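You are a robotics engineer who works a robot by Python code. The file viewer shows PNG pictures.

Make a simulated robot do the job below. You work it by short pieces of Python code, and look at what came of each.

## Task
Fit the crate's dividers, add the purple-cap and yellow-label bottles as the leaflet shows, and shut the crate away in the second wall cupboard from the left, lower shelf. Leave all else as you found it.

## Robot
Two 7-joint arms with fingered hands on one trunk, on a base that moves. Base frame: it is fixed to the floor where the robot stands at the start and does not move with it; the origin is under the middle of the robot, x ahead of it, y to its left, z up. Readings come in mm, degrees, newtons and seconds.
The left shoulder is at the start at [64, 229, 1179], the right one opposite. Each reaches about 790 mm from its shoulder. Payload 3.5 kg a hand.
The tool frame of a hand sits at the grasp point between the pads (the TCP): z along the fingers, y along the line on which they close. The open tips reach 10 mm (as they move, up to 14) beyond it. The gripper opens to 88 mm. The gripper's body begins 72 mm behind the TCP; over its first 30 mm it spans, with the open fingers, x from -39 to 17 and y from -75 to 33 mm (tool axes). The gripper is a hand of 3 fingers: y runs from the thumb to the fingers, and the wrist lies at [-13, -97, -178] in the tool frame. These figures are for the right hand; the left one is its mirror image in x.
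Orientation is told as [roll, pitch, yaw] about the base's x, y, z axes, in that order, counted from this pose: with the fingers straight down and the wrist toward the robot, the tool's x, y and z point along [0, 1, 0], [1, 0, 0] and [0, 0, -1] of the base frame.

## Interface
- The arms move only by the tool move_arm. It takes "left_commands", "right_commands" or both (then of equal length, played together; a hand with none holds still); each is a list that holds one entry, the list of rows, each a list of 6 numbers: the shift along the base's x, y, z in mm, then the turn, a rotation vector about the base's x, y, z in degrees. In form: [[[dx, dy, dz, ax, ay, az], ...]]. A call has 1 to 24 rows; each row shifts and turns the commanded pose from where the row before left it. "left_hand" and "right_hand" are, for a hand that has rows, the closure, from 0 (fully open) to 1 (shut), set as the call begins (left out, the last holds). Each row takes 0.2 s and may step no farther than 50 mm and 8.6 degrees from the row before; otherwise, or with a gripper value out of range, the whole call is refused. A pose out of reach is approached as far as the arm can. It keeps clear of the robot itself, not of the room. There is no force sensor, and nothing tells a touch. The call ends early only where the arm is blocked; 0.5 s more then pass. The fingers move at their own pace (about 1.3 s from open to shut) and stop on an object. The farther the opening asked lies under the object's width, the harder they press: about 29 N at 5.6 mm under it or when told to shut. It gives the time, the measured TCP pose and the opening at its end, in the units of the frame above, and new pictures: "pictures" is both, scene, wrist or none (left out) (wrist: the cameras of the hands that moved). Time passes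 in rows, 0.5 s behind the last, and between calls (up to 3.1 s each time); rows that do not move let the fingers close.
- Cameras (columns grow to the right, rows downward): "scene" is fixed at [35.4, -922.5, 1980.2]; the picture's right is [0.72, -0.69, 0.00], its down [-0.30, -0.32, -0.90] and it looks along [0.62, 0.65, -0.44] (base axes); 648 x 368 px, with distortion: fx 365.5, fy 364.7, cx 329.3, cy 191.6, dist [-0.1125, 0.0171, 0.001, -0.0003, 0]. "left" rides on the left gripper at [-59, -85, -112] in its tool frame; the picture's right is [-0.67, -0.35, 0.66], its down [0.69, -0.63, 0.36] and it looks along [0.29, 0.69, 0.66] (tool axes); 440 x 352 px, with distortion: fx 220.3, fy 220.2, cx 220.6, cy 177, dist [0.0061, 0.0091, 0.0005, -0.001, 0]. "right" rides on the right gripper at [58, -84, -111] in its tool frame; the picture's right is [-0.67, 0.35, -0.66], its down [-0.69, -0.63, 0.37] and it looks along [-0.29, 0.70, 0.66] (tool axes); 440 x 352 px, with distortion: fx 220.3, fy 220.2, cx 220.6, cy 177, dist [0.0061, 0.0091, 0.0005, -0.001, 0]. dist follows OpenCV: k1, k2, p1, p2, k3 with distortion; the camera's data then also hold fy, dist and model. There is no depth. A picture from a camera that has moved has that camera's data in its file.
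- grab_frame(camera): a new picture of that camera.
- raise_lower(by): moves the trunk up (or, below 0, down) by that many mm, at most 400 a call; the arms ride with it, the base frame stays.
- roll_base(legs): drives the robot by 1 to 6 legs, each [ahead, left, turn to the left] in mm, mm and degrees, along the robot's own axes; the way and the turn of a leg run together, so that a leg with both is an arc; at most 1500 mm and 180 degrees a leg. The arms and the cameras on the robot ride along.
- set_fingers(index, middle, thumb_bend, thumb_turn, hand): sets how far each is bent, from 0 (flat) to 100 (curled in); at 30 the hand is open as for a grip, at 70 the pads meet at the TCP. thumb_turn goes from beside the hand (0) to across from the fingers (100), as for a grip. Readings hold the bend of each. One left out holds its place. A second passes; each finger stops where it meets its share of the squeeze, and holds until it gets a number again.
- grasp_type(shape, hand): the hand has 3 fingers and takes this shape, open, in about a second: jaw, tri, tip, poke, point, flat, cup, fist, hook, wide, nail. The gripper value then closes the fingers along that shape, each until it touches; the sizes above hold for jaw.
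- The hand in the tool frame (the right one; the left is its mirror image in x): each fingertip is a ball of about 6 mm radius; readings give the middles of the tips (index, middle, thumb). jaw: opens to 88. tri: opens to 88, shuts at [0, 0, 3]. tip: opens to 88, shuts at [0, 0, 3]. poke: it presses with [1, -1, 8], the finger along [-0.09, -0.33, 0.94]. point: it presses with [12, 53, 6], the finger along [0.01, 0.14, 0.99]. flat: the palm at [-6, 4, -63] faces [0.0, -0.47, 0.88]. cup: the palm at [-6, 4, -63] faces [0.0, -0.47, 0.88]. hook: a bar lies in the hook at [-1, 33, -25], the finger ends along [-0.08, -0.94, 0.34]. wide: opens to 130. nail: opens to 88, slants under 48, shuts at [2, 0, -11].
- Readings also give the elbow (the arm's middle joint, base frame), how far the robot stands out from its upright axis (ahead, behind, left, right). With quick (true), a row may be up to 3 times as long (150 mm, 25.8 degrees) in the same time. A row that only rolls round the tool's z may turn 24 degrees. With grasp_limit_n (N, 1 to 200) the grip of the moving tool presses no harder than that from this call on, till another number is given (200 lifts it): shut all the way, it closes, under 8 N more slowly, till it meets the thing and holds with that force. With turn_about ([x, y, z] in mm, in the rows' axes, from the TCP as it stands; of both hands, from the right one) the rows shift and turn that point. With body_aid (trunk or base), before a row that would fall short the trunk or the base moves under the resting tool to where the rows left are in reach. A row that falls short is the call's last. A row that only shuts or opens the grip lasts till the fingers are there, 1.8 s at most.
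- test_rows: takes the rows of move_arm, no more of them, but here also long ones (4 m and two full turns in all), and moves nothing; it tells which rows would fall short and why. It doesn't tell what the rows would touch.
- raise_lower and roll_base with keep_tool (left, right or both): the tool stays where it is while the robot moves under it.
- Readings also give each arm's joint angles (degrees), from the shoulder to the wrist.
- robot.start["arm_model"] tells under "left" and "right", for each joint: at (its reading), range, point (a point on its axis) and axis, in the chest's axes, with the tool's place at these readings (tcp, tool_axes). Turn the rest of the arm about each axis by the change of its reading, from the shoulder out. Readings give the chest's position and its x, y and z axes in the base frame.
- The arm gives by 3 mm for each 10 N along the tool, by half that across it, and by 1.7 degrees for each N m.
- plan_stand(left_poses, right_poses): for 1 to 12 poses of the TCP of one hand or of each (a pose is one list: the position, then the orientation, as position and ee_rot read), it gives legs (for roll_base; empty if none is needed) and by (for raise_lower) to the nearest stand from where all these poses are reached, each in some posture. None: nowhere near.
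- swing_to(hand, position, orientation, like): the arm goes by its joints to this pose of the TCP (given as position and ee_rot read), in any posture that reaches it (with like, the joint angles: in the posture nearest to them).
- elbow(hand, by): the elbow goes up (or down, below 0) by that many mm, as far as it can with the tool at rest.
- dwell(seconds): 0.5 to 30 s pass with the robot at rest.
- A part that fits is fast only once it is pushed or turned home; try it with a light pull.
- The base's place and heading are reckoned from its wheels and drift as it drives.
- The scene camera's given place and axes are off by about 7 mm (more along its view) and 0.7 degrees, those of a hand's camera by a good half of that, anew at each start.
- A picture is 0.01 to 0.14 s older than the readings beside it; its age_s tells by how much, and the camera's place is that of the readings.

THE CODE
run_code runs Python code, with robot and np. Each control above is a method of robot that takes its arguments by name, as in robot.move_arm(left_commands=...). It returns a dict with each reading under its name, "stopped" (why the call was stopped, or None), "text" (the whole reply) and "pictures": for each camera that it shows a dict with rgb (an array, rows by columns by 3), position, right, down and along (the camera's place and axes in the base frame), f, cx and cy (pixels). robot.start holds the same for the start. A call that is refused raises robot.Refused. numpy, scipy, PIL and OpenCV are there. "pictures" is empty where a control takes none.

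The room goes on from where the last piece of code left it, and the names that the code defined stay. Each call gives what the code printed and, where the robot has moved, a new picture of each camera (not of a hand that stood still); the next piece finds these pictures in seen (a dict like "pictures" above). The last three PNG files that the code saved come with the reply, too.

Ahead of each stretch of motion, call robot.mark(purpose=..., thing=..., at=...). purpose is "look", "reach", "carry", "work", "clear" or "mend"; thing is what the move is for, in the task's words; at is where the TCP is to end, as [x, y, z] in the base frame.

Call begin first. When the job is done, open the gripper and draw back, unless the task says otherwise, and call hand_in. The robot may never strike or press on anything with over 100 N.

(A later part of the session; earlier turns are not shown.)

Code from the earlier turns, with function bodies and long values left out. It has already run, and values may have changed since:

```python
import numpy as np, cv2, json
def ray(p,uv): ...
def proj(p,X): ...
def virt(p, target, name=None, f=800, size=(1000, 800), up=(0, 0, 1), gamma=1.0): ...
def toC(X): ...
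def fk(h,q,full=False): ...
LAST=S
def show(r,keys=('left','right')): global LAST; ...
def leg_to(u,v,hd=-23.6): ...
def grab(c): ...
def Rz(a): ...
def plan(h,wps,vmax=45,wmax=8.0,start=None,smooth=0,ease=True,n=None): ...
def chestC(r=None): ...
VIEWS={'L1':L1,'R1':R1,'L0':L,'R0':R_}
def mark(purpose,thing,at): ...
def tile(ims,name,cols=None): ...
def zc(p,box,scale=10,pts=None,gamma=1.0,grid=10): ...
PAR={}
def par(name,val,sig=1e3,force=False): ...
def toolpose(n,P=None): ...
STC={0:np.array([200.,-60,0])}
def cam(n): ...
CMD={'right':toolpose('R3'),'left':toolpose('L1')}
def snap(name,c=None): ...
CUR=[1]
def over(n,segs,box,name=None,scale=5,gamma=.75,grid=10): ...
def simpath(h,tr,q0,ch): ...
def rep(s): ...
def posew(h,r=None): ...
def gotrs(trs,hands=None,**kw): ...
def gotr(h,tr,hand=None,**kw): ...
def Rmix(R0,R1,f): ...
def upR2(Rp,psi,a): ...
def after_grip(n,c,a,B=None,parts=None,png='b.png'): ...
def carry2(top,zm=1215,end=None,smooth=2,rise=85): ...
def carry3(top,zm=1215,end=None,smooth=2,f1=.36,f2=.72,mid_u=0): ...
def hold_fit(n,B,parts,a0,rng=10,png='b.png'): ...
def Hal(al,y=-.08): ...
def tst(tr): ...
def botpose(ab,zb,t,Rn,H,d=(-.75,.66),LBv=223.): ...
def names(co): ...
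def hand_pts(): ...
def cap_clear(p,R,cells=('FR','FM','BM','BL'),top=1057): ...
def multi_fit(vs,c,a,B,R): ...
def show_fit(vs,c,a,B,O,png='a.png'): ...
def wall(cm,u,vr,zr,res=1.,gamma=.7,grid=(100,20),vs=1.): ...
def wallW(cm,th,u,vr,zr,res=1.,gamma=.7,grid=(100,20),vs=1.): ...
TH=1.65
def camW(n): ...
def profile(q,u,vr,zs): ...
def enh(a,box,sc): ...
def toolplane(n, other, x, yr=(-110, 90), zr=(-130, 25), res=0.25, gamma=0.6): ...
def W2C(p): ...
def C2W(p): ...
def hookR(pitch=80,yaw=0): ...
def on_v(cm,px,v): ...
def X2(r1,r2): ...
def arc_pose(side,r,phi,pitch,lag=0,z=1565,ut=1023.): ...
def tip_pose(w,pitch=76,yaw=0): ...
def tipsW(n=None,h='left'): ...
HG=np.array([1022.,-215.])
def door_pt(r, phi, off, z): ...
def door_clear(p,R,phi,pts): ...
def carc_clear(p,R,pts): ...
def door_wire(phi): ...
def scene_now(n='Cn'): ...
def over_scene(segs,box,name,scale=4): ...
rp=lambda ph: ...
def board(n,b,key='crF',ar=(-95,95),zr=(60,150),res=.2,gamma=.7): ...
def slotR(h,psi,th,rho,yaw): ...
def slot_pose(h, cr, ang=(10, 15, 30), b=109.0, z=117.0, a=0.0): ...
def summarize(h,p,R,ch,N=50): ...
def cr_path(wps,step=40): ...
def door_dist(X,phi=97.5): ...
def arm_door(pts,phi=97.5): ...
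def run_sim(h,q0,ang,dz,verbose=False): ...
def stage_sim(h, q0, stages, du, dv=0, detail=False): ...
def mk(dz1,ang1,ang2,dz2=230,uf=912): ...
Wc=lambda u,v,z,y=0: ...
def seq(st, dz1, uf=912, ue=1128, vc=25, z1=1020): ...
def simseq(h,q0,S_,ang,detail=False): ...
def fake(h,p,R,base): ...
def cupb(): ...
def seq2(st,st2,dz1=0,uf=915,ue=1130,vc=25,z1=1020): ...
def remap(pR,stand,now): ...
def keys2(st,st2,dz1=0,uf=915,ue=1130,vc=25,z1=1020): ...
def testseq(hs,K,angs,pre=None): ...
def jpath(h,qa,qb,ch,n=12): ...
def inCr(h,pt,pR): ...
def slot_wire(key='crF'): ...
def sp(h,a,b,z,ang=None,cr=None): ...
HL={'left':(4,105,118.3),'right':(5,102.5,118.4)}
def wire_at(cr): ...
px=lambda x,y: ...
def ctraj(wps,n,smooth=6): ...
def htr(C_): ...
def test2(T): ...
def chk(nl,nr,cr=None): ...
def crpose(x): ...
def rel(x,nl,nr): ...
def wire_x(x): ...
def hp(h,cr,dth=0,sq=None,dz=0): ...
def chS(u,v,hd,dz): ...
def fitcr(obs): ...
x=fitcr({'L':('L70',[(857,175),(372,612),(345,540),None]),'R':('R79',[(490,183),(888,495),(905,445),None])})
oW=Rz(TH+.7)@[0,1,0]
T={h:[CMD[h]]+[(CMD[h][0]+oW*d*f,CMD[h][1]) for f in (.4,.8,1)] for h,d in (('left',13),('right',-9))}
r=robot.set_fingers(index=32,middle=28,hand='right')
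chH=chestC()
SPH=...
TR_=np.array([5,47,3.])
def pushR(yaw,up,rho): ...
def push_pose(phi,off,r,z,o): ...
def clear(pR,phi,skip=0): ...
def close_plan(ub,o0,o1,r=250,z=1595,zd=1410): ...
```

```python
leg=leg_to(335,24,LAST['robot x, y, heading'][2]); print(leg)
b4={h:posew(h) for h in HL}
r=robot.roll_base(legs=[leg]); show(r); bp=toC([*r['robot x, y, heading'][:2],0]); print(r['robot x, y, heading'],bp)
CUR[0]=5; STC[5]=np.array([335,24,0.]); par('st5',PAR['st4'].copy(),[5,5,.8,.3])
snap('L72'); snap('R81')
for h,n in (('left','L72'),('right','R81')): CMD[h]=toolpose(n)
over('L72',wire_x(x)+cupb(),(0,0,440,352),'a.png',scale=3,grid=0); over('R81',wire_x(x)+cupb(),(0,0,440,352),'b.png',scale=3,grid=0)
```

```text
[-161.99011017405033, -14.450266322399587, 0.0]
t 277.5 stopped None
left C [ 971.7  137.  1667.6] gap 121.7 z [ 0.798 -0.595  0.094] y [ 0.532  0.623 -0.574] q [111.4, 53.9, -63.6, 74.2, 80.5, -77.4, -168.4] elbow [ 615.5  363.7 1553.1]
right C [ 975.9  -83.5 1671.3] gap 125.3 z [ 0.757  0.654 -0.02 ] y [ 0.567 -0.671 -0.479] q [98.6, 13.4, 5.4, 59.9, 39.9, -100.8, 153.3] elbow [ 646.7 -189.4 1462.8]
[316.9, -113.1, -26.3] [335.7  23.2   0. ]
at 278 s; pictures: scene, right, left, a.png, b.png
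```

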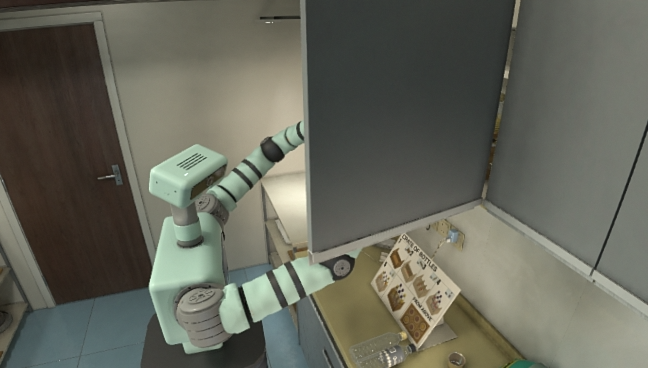

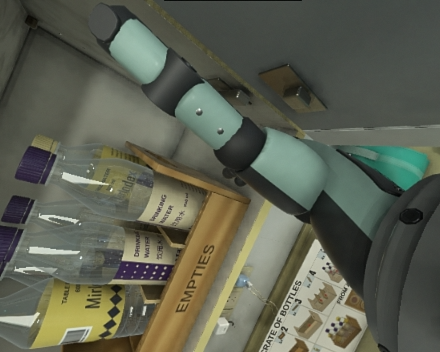

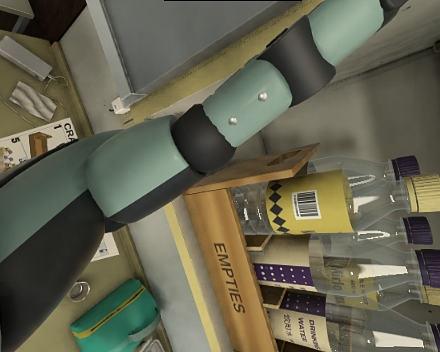

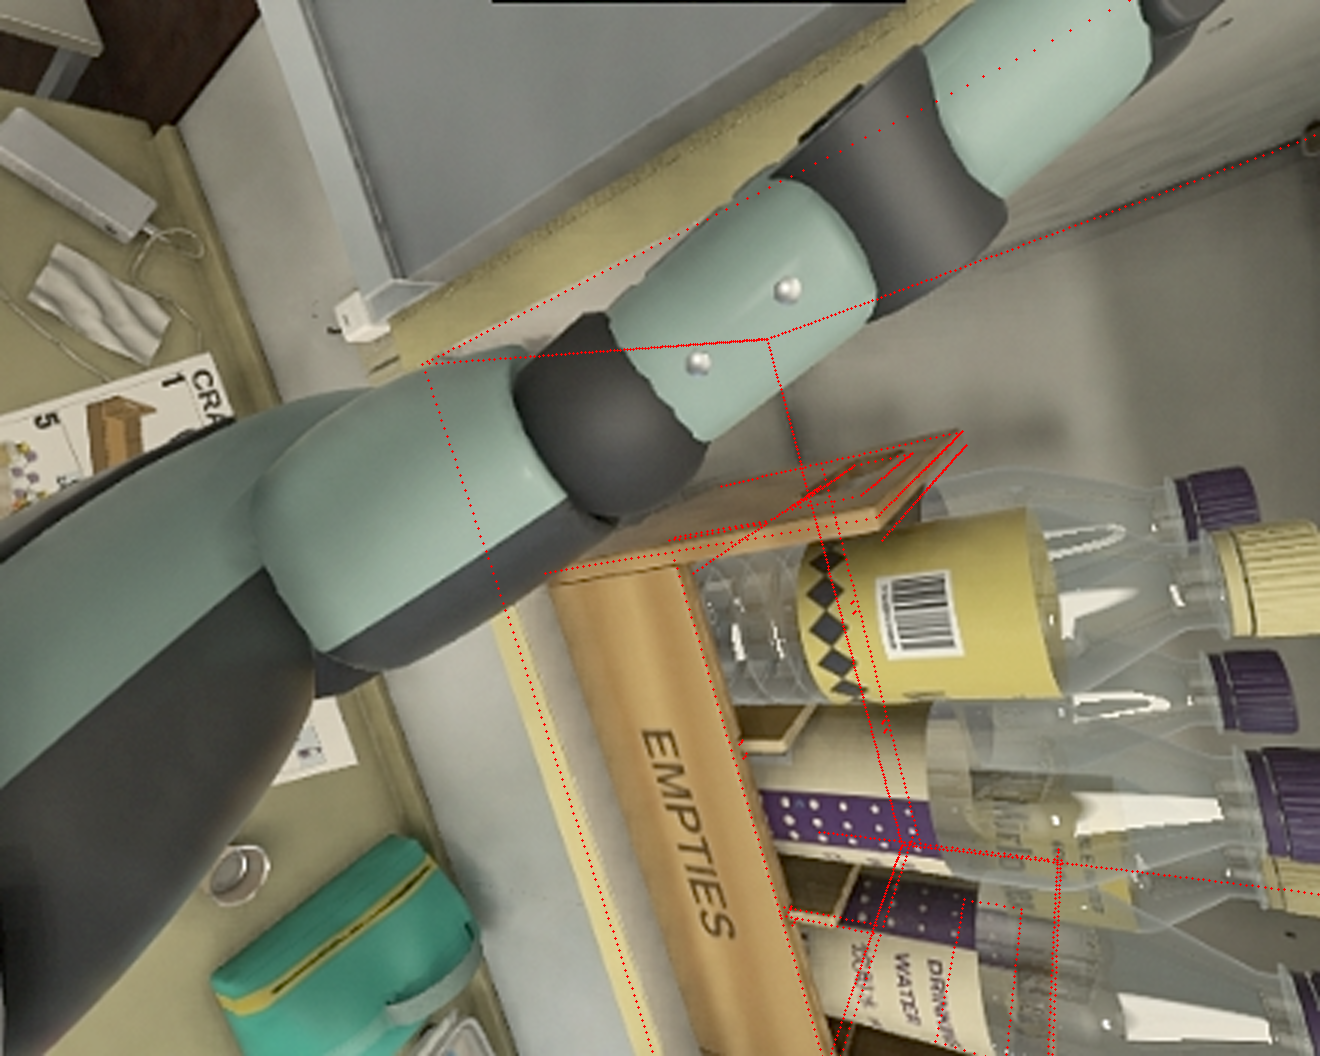

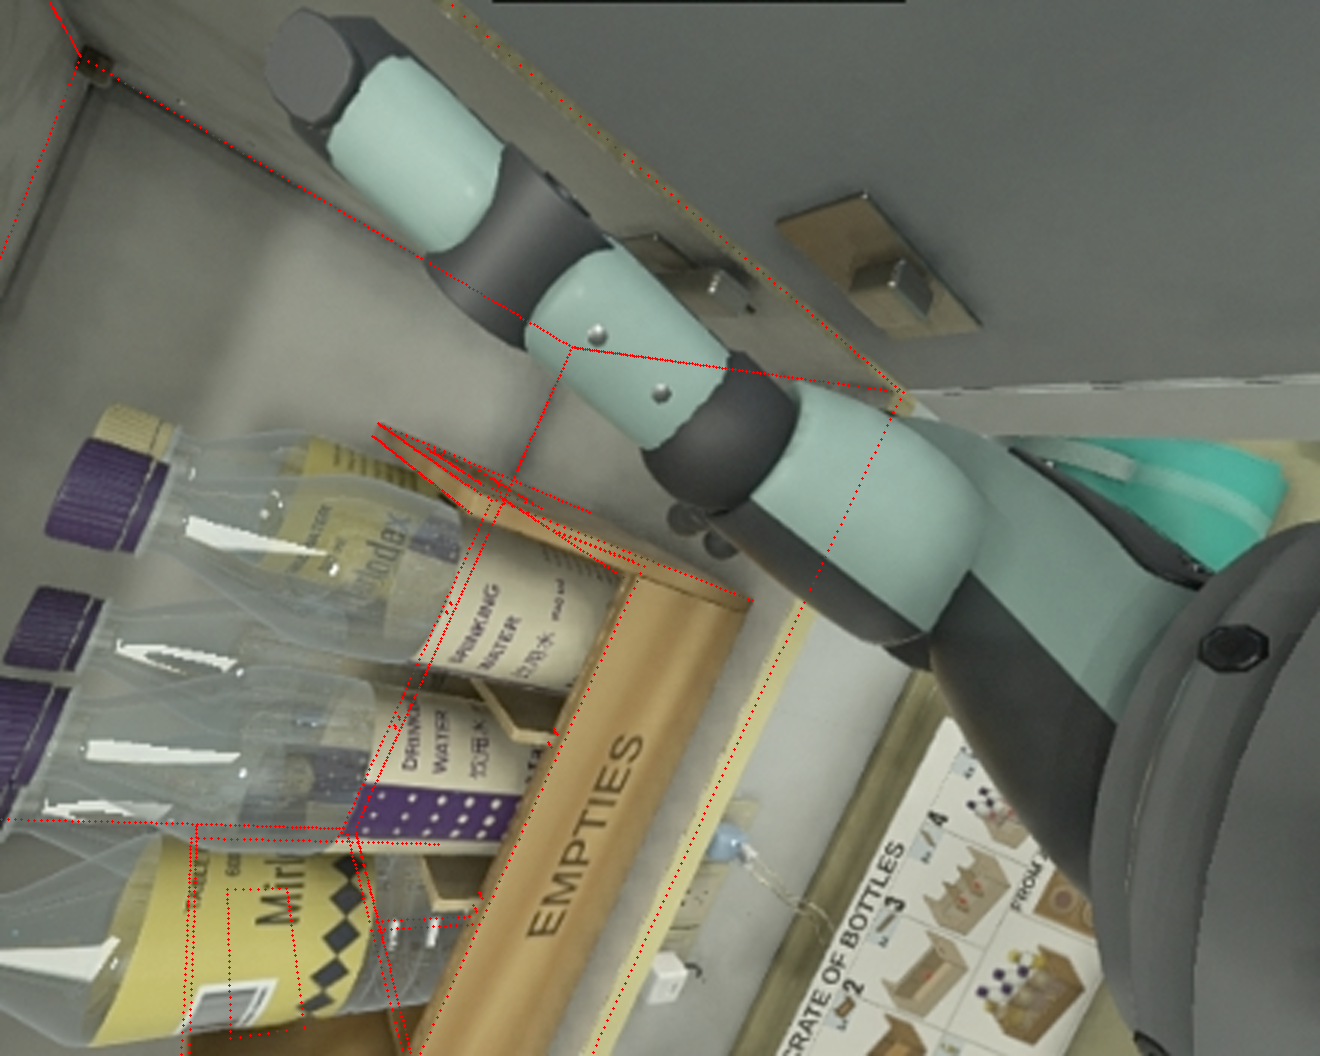

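```python
o,Q=crpose(x); segs=[]
for a in (-38,38):
    for b in (-75,0,75):
        P_=[o+Q@[a+15*np.cos(t),b+15*np.sin(t),235.5] for t in np.linspace(0,2*np.pi,13)]; segs+=list(zip(P_[:-1],P_[1:]))
ims=[]
for n in ('L72','R81'):
    v=virt(cam(n),o+[0,0,120],None,f=520,size=(760,760),gamma=.8); im=v['rgb'].copy()
    for a,b in segs:
        for u_,v_ in proj(v,a+(b-a)*np.linspace(0,1,3)[:,None]): cv2.circle(im,(int(u_),int(v_)),1,(255,0,0),-1)
    ims.append(im)
tile(ims,'a.png')
```

```text
at 278 s; pictures: a.png
```

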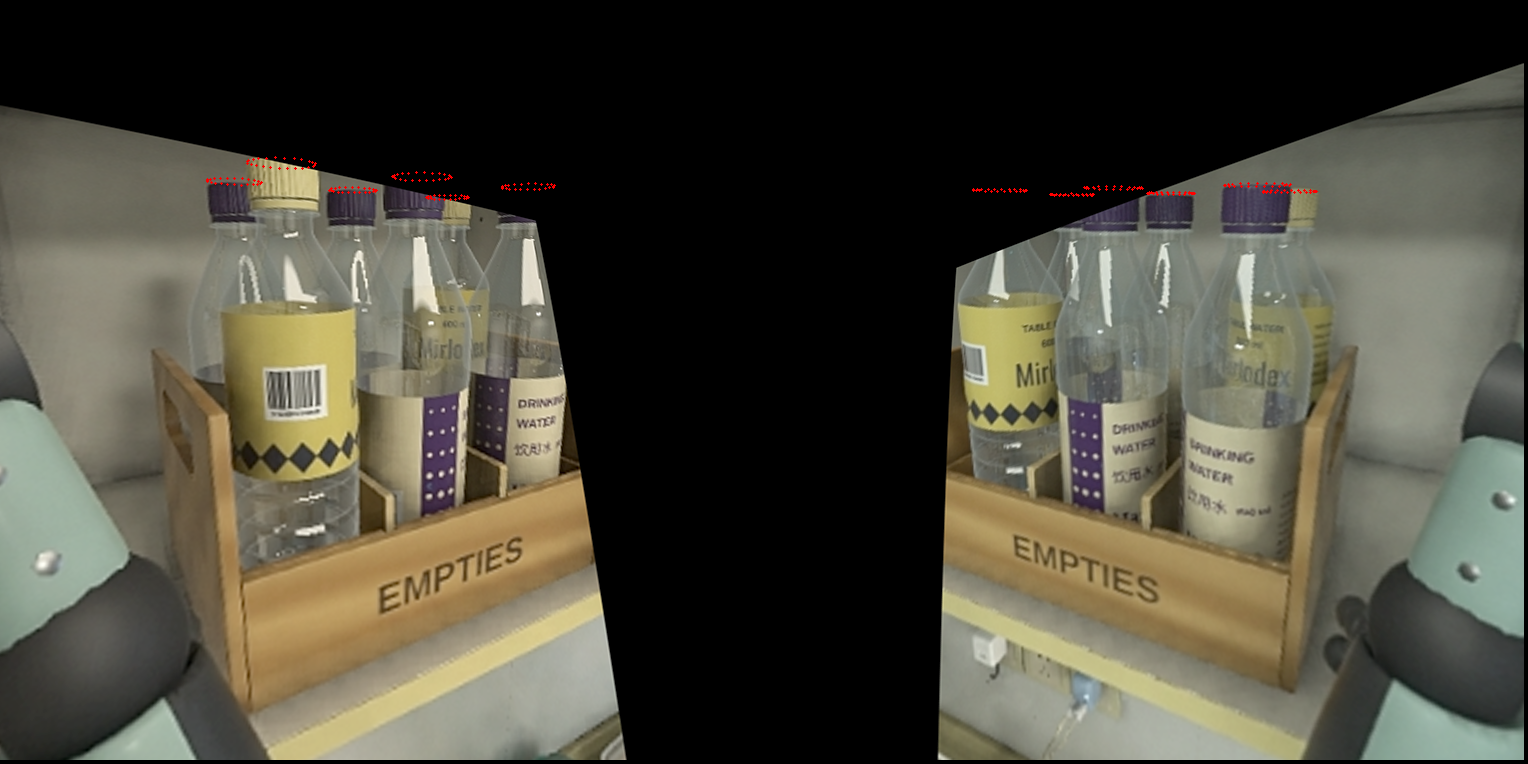

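```python
def tri2(n1,p1,n2,p2):
    (o1,d1),(o2,d2)=ray(cam(n1),np.array(p1)),ray(cam(n2),np.array(p2)); t=np.linalg.lstsq(np.stack([d1,-d2],1),o2-o1,rcond=None)[0]; A,B=o1+d1*t[0],o2+d2*t[1]; return (A+B)/2,np.linalg.norm(A-B)
f3=lambda *p:(np.array(p)+.5)/3-.5
for nm,a,b in (('right short',f3(835,919),f3(517,742)),('left short',f3(787,753),f3(437,908))):
    P_,e=tri2('L72',a,'R81',b); print(nm,(Q.T@(P_-o)).round(1),round(e,1))
print({k:v.round(1).tolist() for k,v in PAR.items() if not k.startswith(('v_','st'))})
```

```text
right short [-74.9 -34.1  82.4] 3.2
left short [-75.9  37.2  83.7] 1.5
{'mL': [1.7, 5.1, 4.7, 0.0, -0.0, -0.0], 'mR': [4.4, -7.4, -7.5, 0.1, -0.5, 0.4], 'mC': [4.2, 2.6, -0.1, 0.2, 0.7, 0.6], 'p_lTL': [1182.9, 387.5, 1084.5], 'p_lTR': [1188.2, -34.8, 1085.2], 'p_faTL': [1090.9, 117.0, 920.6], 'p_faTR': [1091.9, -19.5, 921.0], 'p_faBL': [1044.2, 116.6, 840.4], 'p_faBR': [1046.2, -19.5, 840.0], 'p_foot': [1232.2, -32.7, 820.3], 'cr': [915.1, -234.6, -14.7], 'zc': [821.6], 'cd': [81.2, 119.8, 7.1, 138.5, 64.7, 36.9, 71.9, 108.6, 9.7], 'ld': [903.4, -515.4, 1.4, 910.8, 0.1], 'ldd': [111.7, 77.8, 4.5, 36.9, 38.3], 's1': [900.0, -419.6, 1.8, 910.9, 0.4], 's2': [901.1, -467.9, 1.5, 911.6, 0.7], 'sdd': [73.5, 79.1], 'tw': [6.0], 'lh': [0.3, 0.3, -15.9, 5.4, 1.2, -1.3], 'lh7': [0.4, 0.4, -15.9, 5.4, 1.2, -1.2], 'lh8': [0.9, 0.4, -16.4, 6.6, 0.3, 7.2], 'lh9': [-0.6, 1.7, -16.1, 8.7, 0.8, 0.7], 'cr9': [915.9, -236.1, -14.4], 'lh10': [-0.5, 2.1, -16.0, 9.4, 1.3, -3.9], 'cr10': [915.7, -236.1, -15.1], 'lh11': [-0.6, 2.2, -15.9, 9.3, 1.5, -4.0], 'cr11': [915.5, -236.1, -14.9], 'lh12': [-0.8, 3.5, -15.7, 13.7, 1.9, -6.9], 'cr12': [916.8, -236.5, -14.9], 'lh13': [-0.3, 3.0, -15.6, 11.9, 1.5, -5.4], 'cr13': [917.4, -237.0, -15.1], 'lh14': [-0.5, 2.7, -15.9, 11.5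, 1.4, -5.2], 'cr14': [917.3, -236.7, -15.6], 'lh15': [-0.4, 2.4, -15.9, 10.8, 1.4, -5.6], 'cr15': [917.6, -237.2, -14.9], 'lh16': [0.2, 2.5, -15.2, 9.1, 1.1, -5.5], 'cr16': [917.6, -237.2, -14.9], 's2b': [902.3, -469.5, 1.6, 910.3, 0.2], 's1b': [901.0, -421.1, 1.3, 910.3, -0.8], 'sd': [74.1, 77.7, 38.7], 'sh18': [18.4, 1.0, -15.9, 7.4, 0.1, -0.1], 'sh19': [17.8, 1.9, -17.2, 5.7, -0.3, 3.9], 'zl': [82.1], 'cr19': [917.2, -236.0, -15.0], 'sh20': [18.1, 1.7, -17.3, 5.6, -0.3, 3.3], 'cr20': [916.0, -236.2, -15.1], 'sh21': [18.1, 1.7, -17.2, 5.5, -0.3, 3.3], 'cr21': [916.0, -236.2, -15.1], 'sh22': [17.9, 3.0, -19.3, 7.0, 0.0, 3.6], 'cr22': [916.0, -236.2, -15.1], 'sh24': [18.1, 1.7, -17.3, 5.6, -0.3, 1.8], 'cr24': [916.0, -236.2, -15.1], 'sh25': [18.9, 1.0, -17.2, 5.2, -1.6, 4.1], 'cr25': [916.2, -236.5, -15.2], 'sh26': [18.6, 0.7, -17.7, 5.4, -1.0, 3.2], 'cr26': [916.2, -236.5, -15.2], 'sh27': [16.5, 0.7, -20.1, 5.0, 6.4, 2.6], 'cr27': [915.9, -235.7, -15.2], 'sh28': [18.4, 1.2, -18.1, 6.5, 0.5, 3.5], 'cr28': [916.4, -236.2, -15.1], 'sh29': [18.5, 1.1, -17.8, 5.9, -0.1, 3.9], 'cr29': [916.4, -236.2, -15.1], 'sh30': [19.6, 1.6, -17.3, 6.8, -2.2, 4.0], 'cr30': [916.4, -236.2, -15.1], 'sh31': [19.9, 2.1, -17.0, 7.6, -3.0, 4.8], 'cr31': [916.4, -236.2, -15.1], 'sh32': [19.3, 1.9, -17.2, 7.6, -1.6, 4.4], 'cr32': [916.4, -236.2, -15.1], 'sh33': [18.9, 1.7, -17.5, 7.0, -1.6, 4.6], 'cr33': [916.4, -236.2, -15.1], 'crF': [916.4, -235.6, -14.8], 'cap0': [987.7, 414.6, 856.8], 'cap1': [994.5, 353.2, 853.7], 'cap2': [999.7, 287.5, 854.0], 'cap3': [1001.8, 222.5, 853.4], 'cap4': [1003.1, 156.5, 853.8], 'cap5': [1007.1, 91.6, 851.6], 'cap6': [1010.9, 26.4, 851.8], 'cap7': [1012.4, -39.1, 853.3], 'crH': [916.4, -235.6, -14.8]}
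at 278 s; pictures: none, as the robot has not moved
```

```python
chH=chestC(); o0=(42,18,15); o1=(22,12,15); RP=230; ZP=1595; R0_=pushR(*o0); st=CMD['right']
A_=plan('right',[(np.array([900,-62,1600.]),Rmix(st[1],R0_,.15)),(np.array([845,-92,1420.]),Rmix(st[1],R0_,.55)),(np.array([800,-280,1408.]),R0_),push_pose(97.5,-68,RP,1490,o0),push_pose(97.5,-36,RP,ZP,o0)],start=st,smooth=1.2)
L_=plan('left',[(np.array([800,330,1470.]),CMD['left'][1])],start=CMD['left'],smooth=1.2,n=10)
s1=simpath('right',A_,LAST['right_joint angles'],chH); print(len(A_),rep(s1),[round(clear(x_,97.5)) for x_ in A_],round(min(arm_door(fk('right',q,True)[2]@chH[1].T+chH[0]) for q in s1['Q'])))
print(rep(simpath('left',L_,LAST['left_joint angles'],chH)))
L_=L_+[L_[-1]]*(len(A_)-len(L_))
print(test2({'left':L_,'right':A_}))
B_=[push_pose(p,-12,RP,ZP,np.array(o1)+(np.array(o0)-o1)*p/97.5) for p in np.linspace(97.5,-2,8)]
print(test2({'right':A_[:1]+A_[2::2]+[A_[-1]]+B_}))
```

```text
18 err 0 marg 17(j7) q6min 53 step 17 trav 548 q0 [98, 13, 7, 60, 39, -101, 153] qe [36, 53, 21, 115, 98, -55, 120] elb [492, -452, 1266] [41, 45, 53, 58, 49, 37, 48, 55, 44, 40, 54, 88, 112, 89, 66, 43, 29, 24] 76
err 0 marg 4(j7) q6min 45 step 10 trav 223 q0 [112, 54, -65, 74, 81, -77, -168] qe [85, 115, -71, 136, 60, -45, -154] elb [374, 543, 1493]
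every row is in reach
left 
every row is in reach
right
at 278 s; pictures: scene
```

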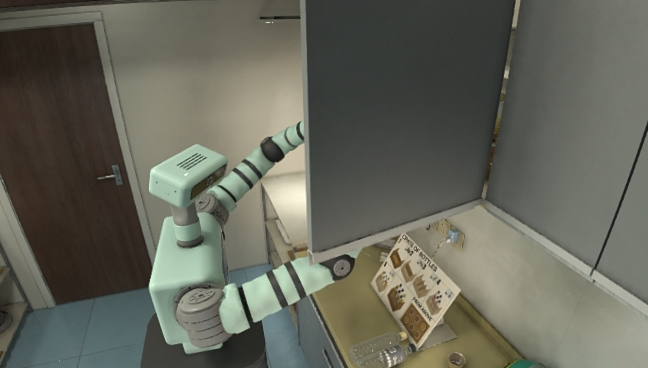

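```python
L_=plan('left',[(np.array([900,170,1560.]),CMD['left'][1]),(np.array([835,235,1300.]),CMD['left'][1])],start=CMD['left'],smooth=1.2,n=12)
print(rep(simpath('left',L_,LAST['left_joint angles'],chH))); L_=L_+[L_[-1]]*(len(A_)-len(L_))
t_=test2({'left':L_,'right':A_}); print(t_); assert t_.startswith('every')
mark('reach','second wall cupboard door',A_[-1][0])
r=gotrs({'left':L_,'right':A_},{'left':0})
print(r['left_bend'],r['right_bend'],r['right_fingertips']); snap('R82'); print(tipsW('R82','right'))
over('R82',door_wire(97.5),(0,0,440,352),'b.png',scale=3,grid=0)
over_scene(door_wire(97.5),(280,150,520,330),'a.png',scale=5)
```

```text
err 0 marg 4(j7) q6min 73 step 11 trav 269 q0 [112, 54, -65, 74, 81, -77, -168] qe [65, 84, -78, 136, 22, -73, -117] elb [520, 522, 1413]
every row is in reach
left 
t 282.0 stopped None
left C [ 841.2  233.5 1296.7] gap 79.5 z [ 0.8   -0.592  0.091] y [ 0.528  0.625 -0.575] q [61.0, 83.2, -73.2, 135.8, 22.0, -72.5, -119.3] elbow [ 525.   523.6 1403.4]
right C [ 767.7 -273.  1587.1] gap 125.4 z [0.255 0.885 0.39 ] y [ 0.966 -0.248 -0.07 ] q [28.8, 70.8, 11.9, 115.4, 100.6, -31.2, 115.4] elbow [ 438.3 -499.1 1320.6]
  read-cmd [ 6.1 -2.7 -3.3] [0.   0.13 0.1 ]
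  read-cmd [ 6.1  2.1 -5.4] [0.06 0.08 0.09]
[31.0, 30.0, 36.0, 97.0] [32.0, 28.0, 14.0, 3.0] [[5.0, 48.3, 3.1], [-10.1, 52.9, 2.6], [91.5, -32.7, -73.1]]
[array([ 805.7, -280.3, 1589.8]), array([ 810.6, -276.1, 1575.4]), array([ 702.5, -358.6, 1645.2])]
at 285 s; pictures: scene, right, left, b.png, a.png
```

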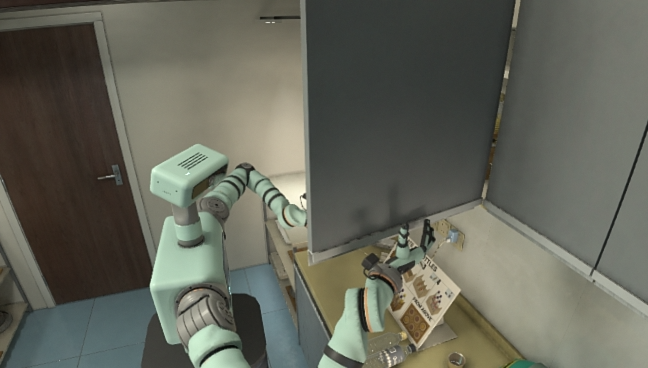

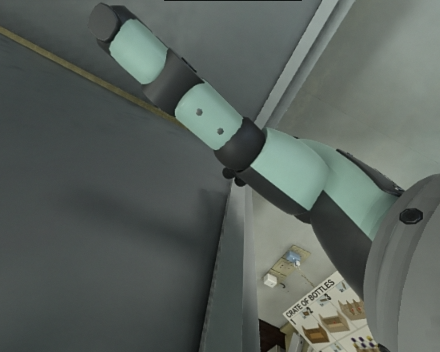

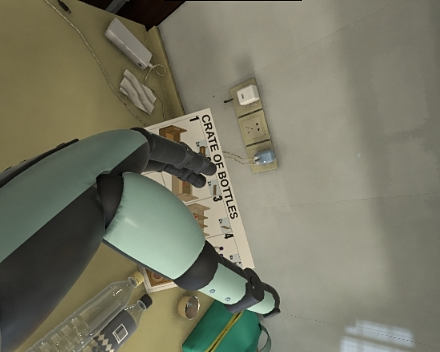

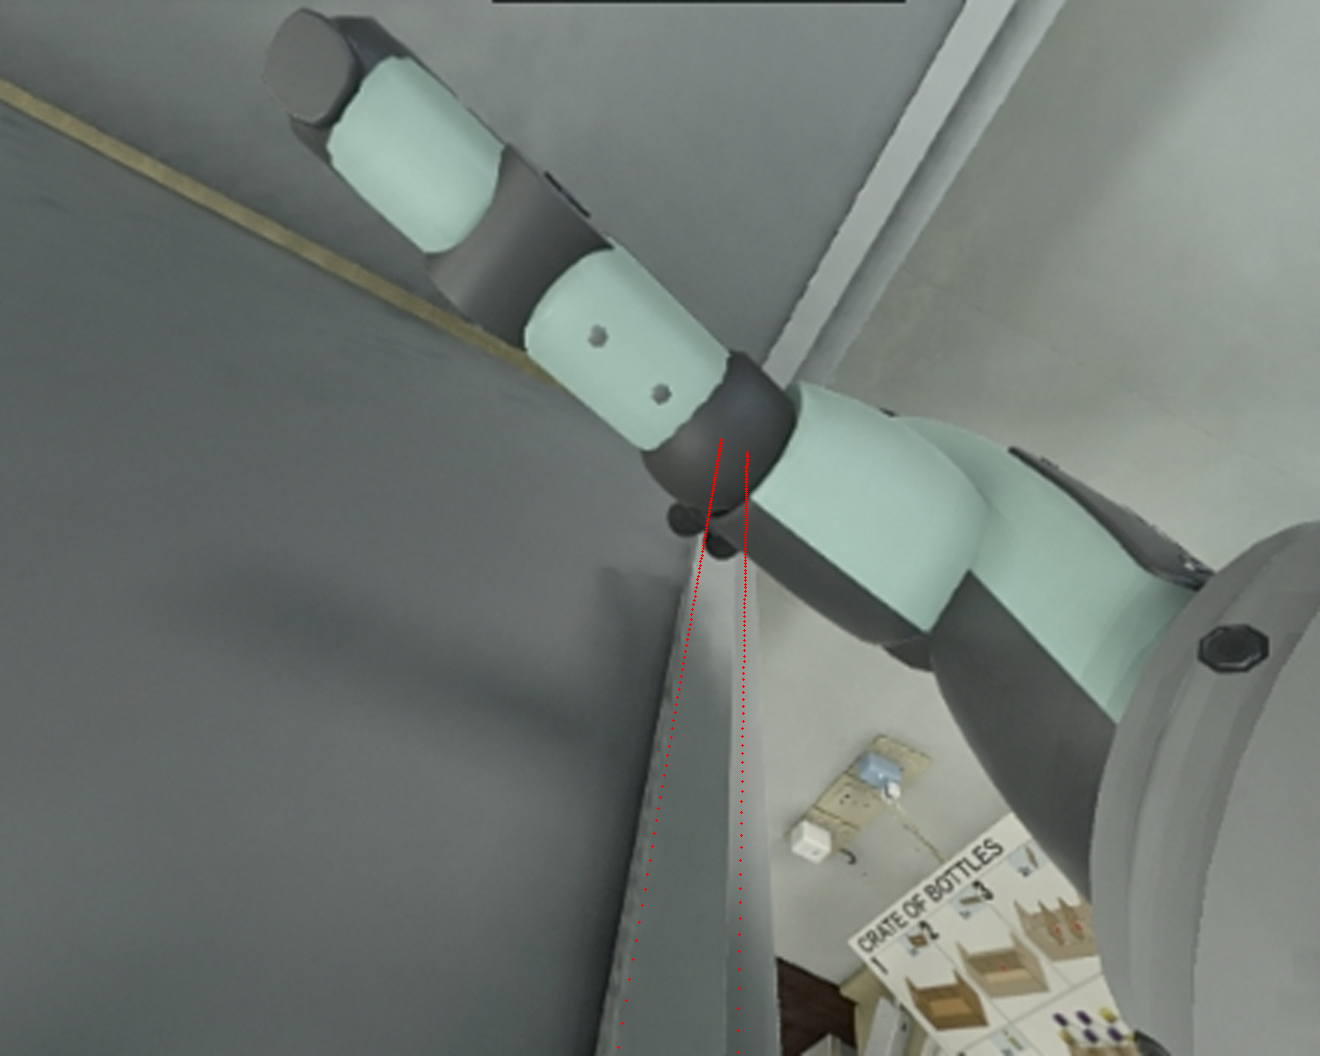

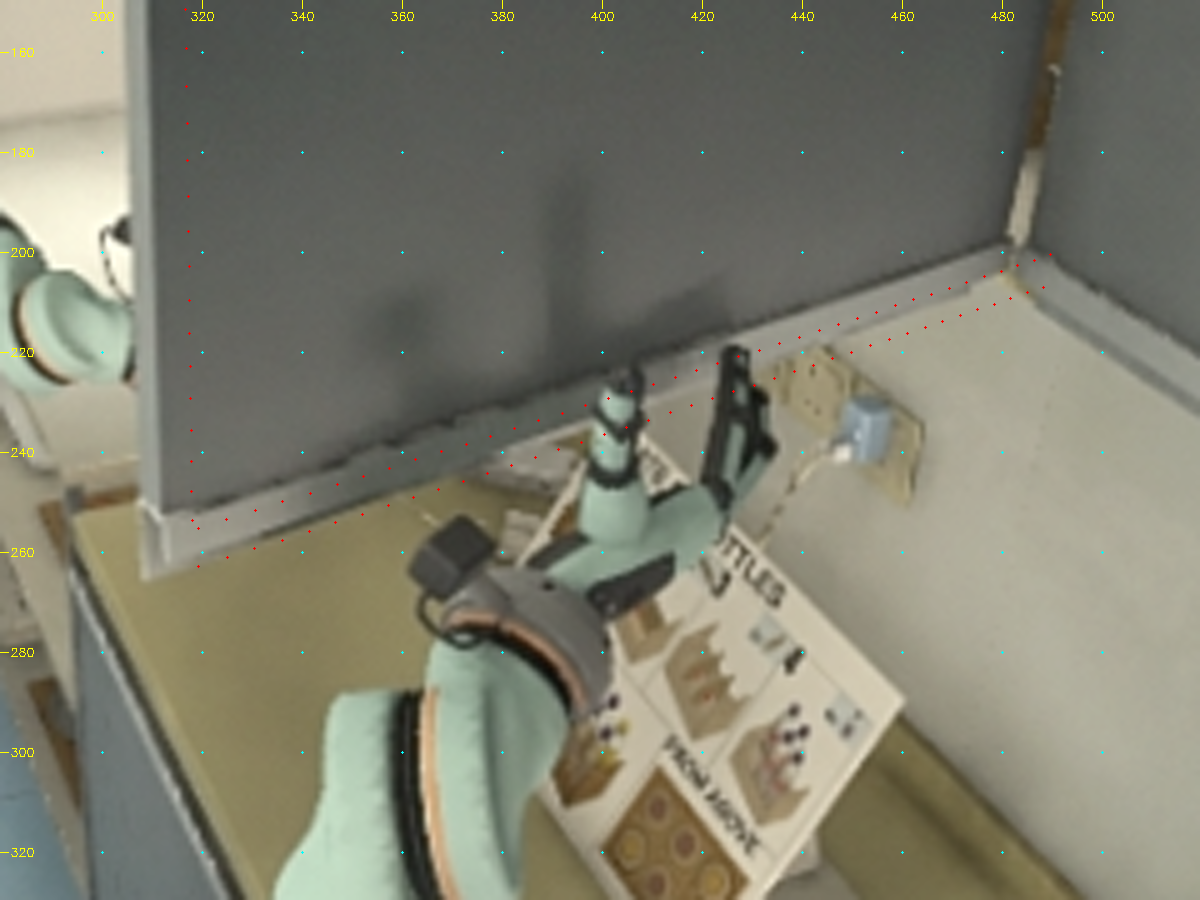

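```python
for h in HL: CMD[h]=posew(h)
ZP=1606; n=23
vel=np.minimum(1,np.minimum((np.arange(n)+1.5)/4,(n-np.arange(n))/7)); ph=101-(101-1.0)*np.cumsum(vel)/vel.sum()
B_=[CMD['right']]+[push_pose(p,-15,RP,ZP,np.array(o1)+(np.array(o0)-o1)*min(1,p/97.5)) for p in ph]
s2=simpath('right',B_,LAST['right_joint angles'],chestC()); print(ph.round(0),rep(s2),[round(clear(x_,p,3)) for x_,p in zip(B_[1:],ph)][::3])
print([C2W(B_[-1][0]+B_[-1][1]@np.array(t)).round(1) for t in LAST['right_fingertips']],HG)
t_=test2({'right':B_}); print(t_); assert t_.startswith('every')
mark('work','second wall cupboard door',B_[-1][0])
r=gotr('right',B_); snap('R83'); print(tipsW('R83','right'),r['right_bend'])
over('R83',door_wire(0),(0,0,440,352),'b.png',scale=3,grid=0)
s4=grab('scene'); tile([zc(VIEWS['C'],(340,100,540,240),4,None,.9,20),zc(s4,(340,100,540,240),4,None,.9,20)],'a.png')
```

```text
[99. 96. 91. 86. 80. 75. 70. 65. 59. 54. 49. 43. 38. 33. 27. 22. 17. 12.
  9.  6.  3.  2.  1.] err 0 marg 7(j7) q6min 28 step 13 trav 454 q0 [29, 70, 12, 115, 102, -32, 113] qe [77, 4, -10, 79, 13, -60, 148] elb [646, -165, 1335] [27, 45, 52, 55, 55, 53, 49, 46]
[array([1004.1,   14. , 1605.9]), array([1008.8,   15.7, 1590.9]), array([ 886.3,  -22.1, 1674.3])] [1022. -215.]
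every row is in reach
right 
t 292.8 stopped None
right C [ 963.6   39.5 1609.9] gap 125.4 z [0.576 0.759 0.302] y [ 0.813 -0.569 -0.12 ] q [78.9, 8.5, -15.8, 79.1, 15.9, -61.7, 154.5] elbow [ 653.4 -185.4 1346.2]
  read-cmd [ 0.3 -1.7  3.7] [-0.21  0.   -0.21]
[array([1003.6,   11.3, 1609.2]), array([1009.1,   12.6, 1595.1]), array([ 885.7,  -24.2, 1677.7])] [32.0, 28.0, 14.0, 3.0]
at 296 s; pictures: scene, right, b.png, a.png
```

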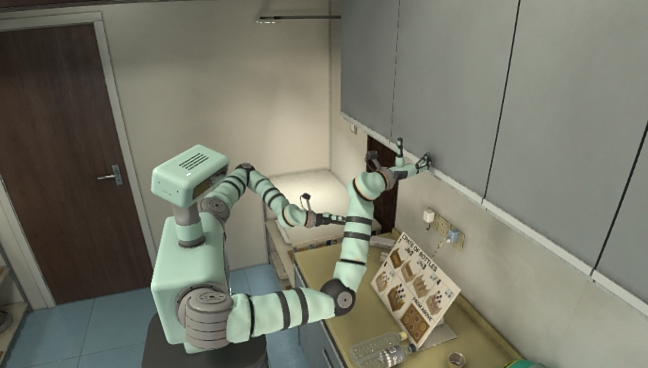

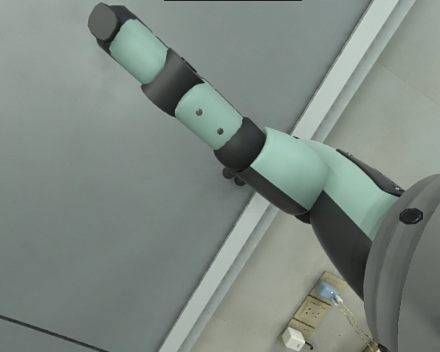

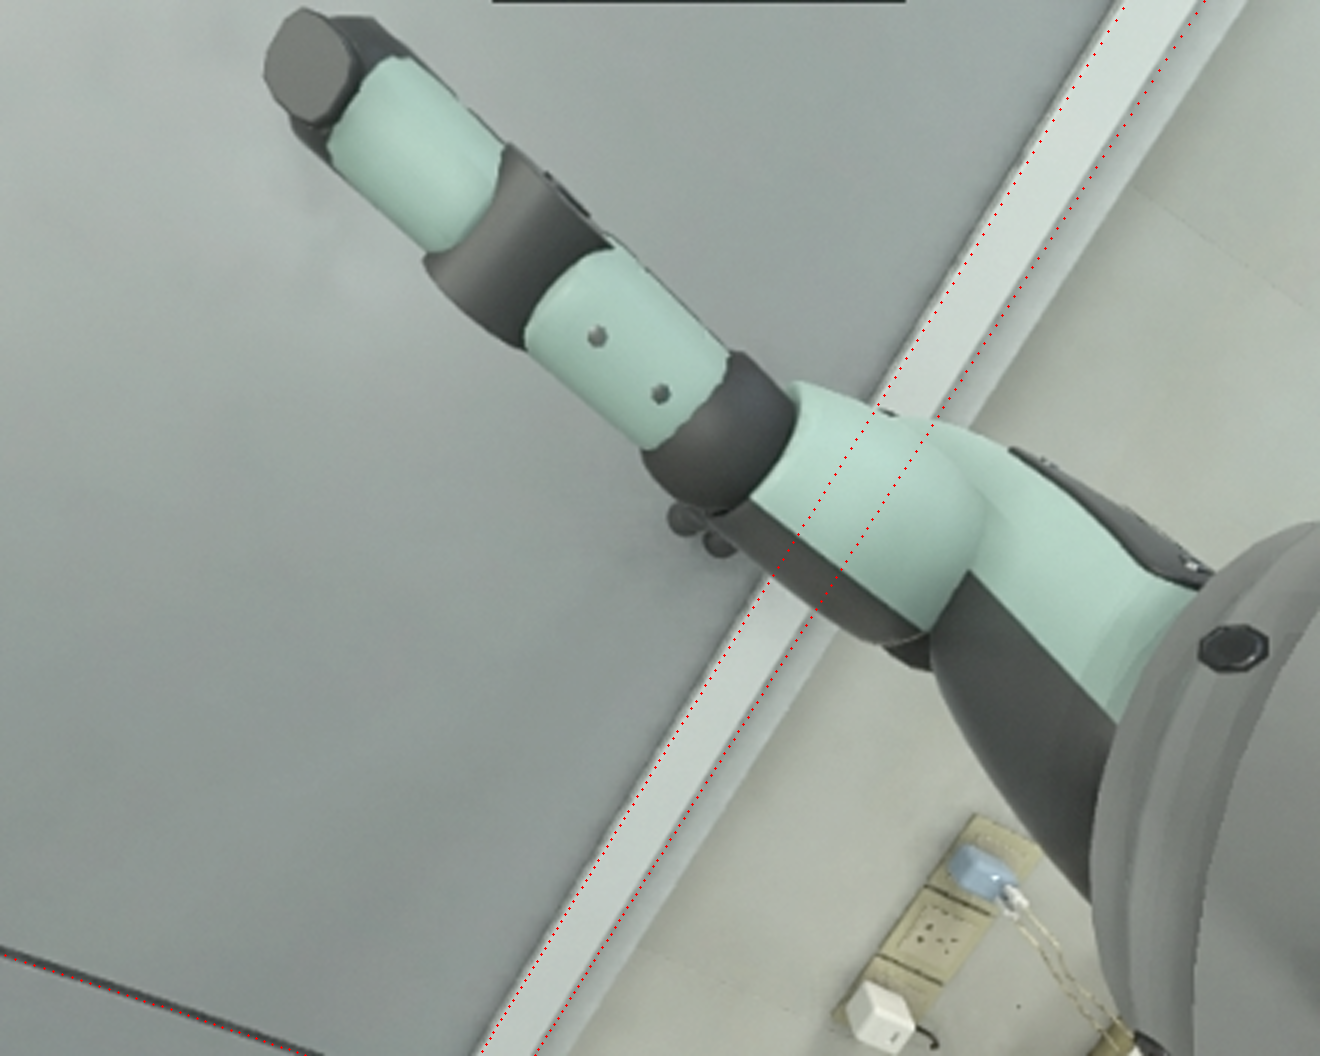

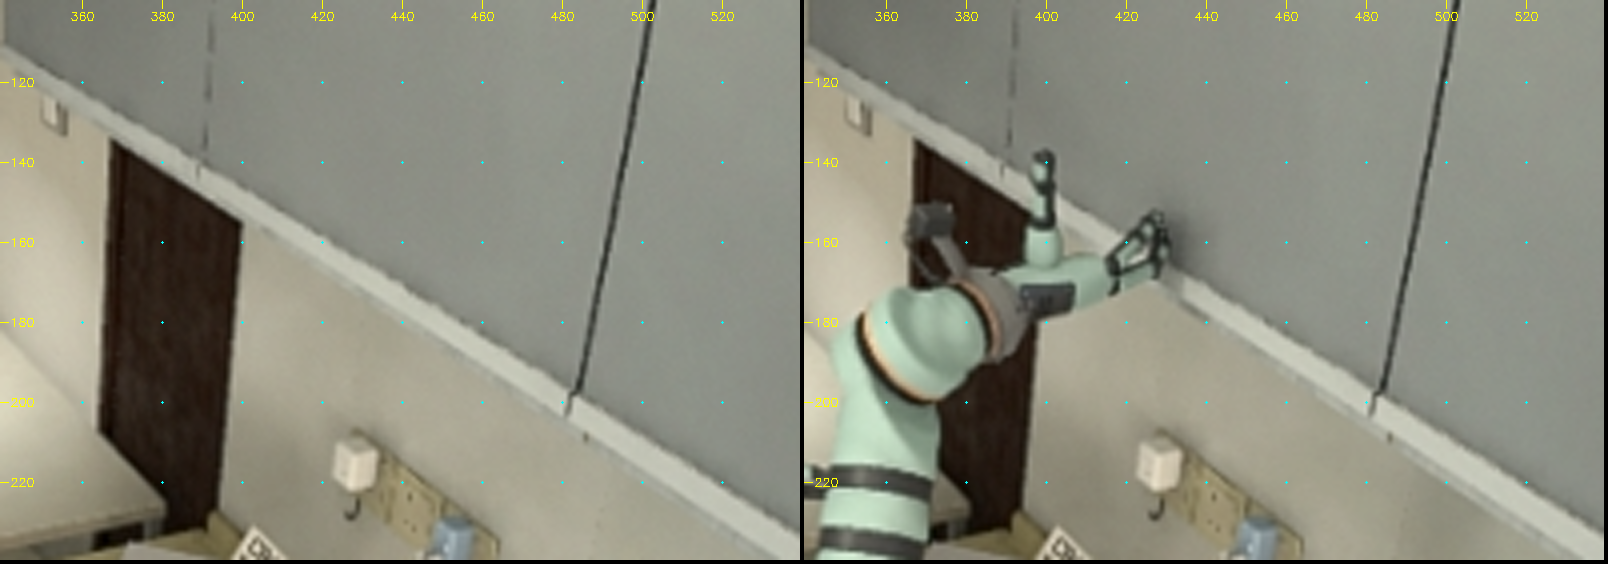

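```python
pE=np.array([835,-170,1320.]); RE=slotR('right',10,12,20,TH)
tr=plan('right',[(CMD['right'][0]+[-60,-15,-15],CMD['right'][1]),(pE,RE)],start=CMD['right'],smooth=1)
t_=test2({'right':tr}); print(t_,rep(simpath('right',tr,LAST['right_joint angles'],chestC()))); assert t_.startswith('every')
mark('clear','second wall cupboard door',pE)
r=gotr('right',tr,0); print(r['right_bend'],r['left_bend'])
snap('R84'); snap('L73')
s4=grab('scene'); tile([zc(VIEWS['C'],(320,0,648,368),2.3,None,.9,0),zc(s4,(320,0,648,368),2.3,None,.9,0)],'a.png')
tile([zc(VIEWS['C'],(370,110,420,160),12,None,.9,10),zc(s4,(370,110,420,160),12,None,.9,10)],'b.png')
tile([zc(VIEWS['L73'],(0,0,440,352),2,None,.85,0),zc(VIEWS['R84'],(0,0,440,352),2,None,.85,0)],'c.png')
```

```text
every row is in reach
right  err 0 marg 13(j4) q6min 61 step 11 trav 187 q0 [78, 7, -14, 79, 15, -61, 152] qe [23, 9, -2, 131, 31, -92, 144] elb [483, -256, 1114]
t 300.6 stopped None
right C [ 835.5 -171.1 1322.6] gap 79.6 z [ 0.781  0.624 -0.024] y [ 0.565 -0.724 -0.396] q [23.7, 13.5, -4.8, 131.1, 32.0, -92.5, 149.9] elbow [ 486.3 -283.  1119.6]
  read-cmd [-0.1 -2.3  2.6] [0.05 0.16 0.12]
[31.0, 30.0, 35.0, 97.0] [31.0, 30.0, 36.0, 97.0]
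at 302 s; pictures: scene, right, a.png, b.png, c.png
```

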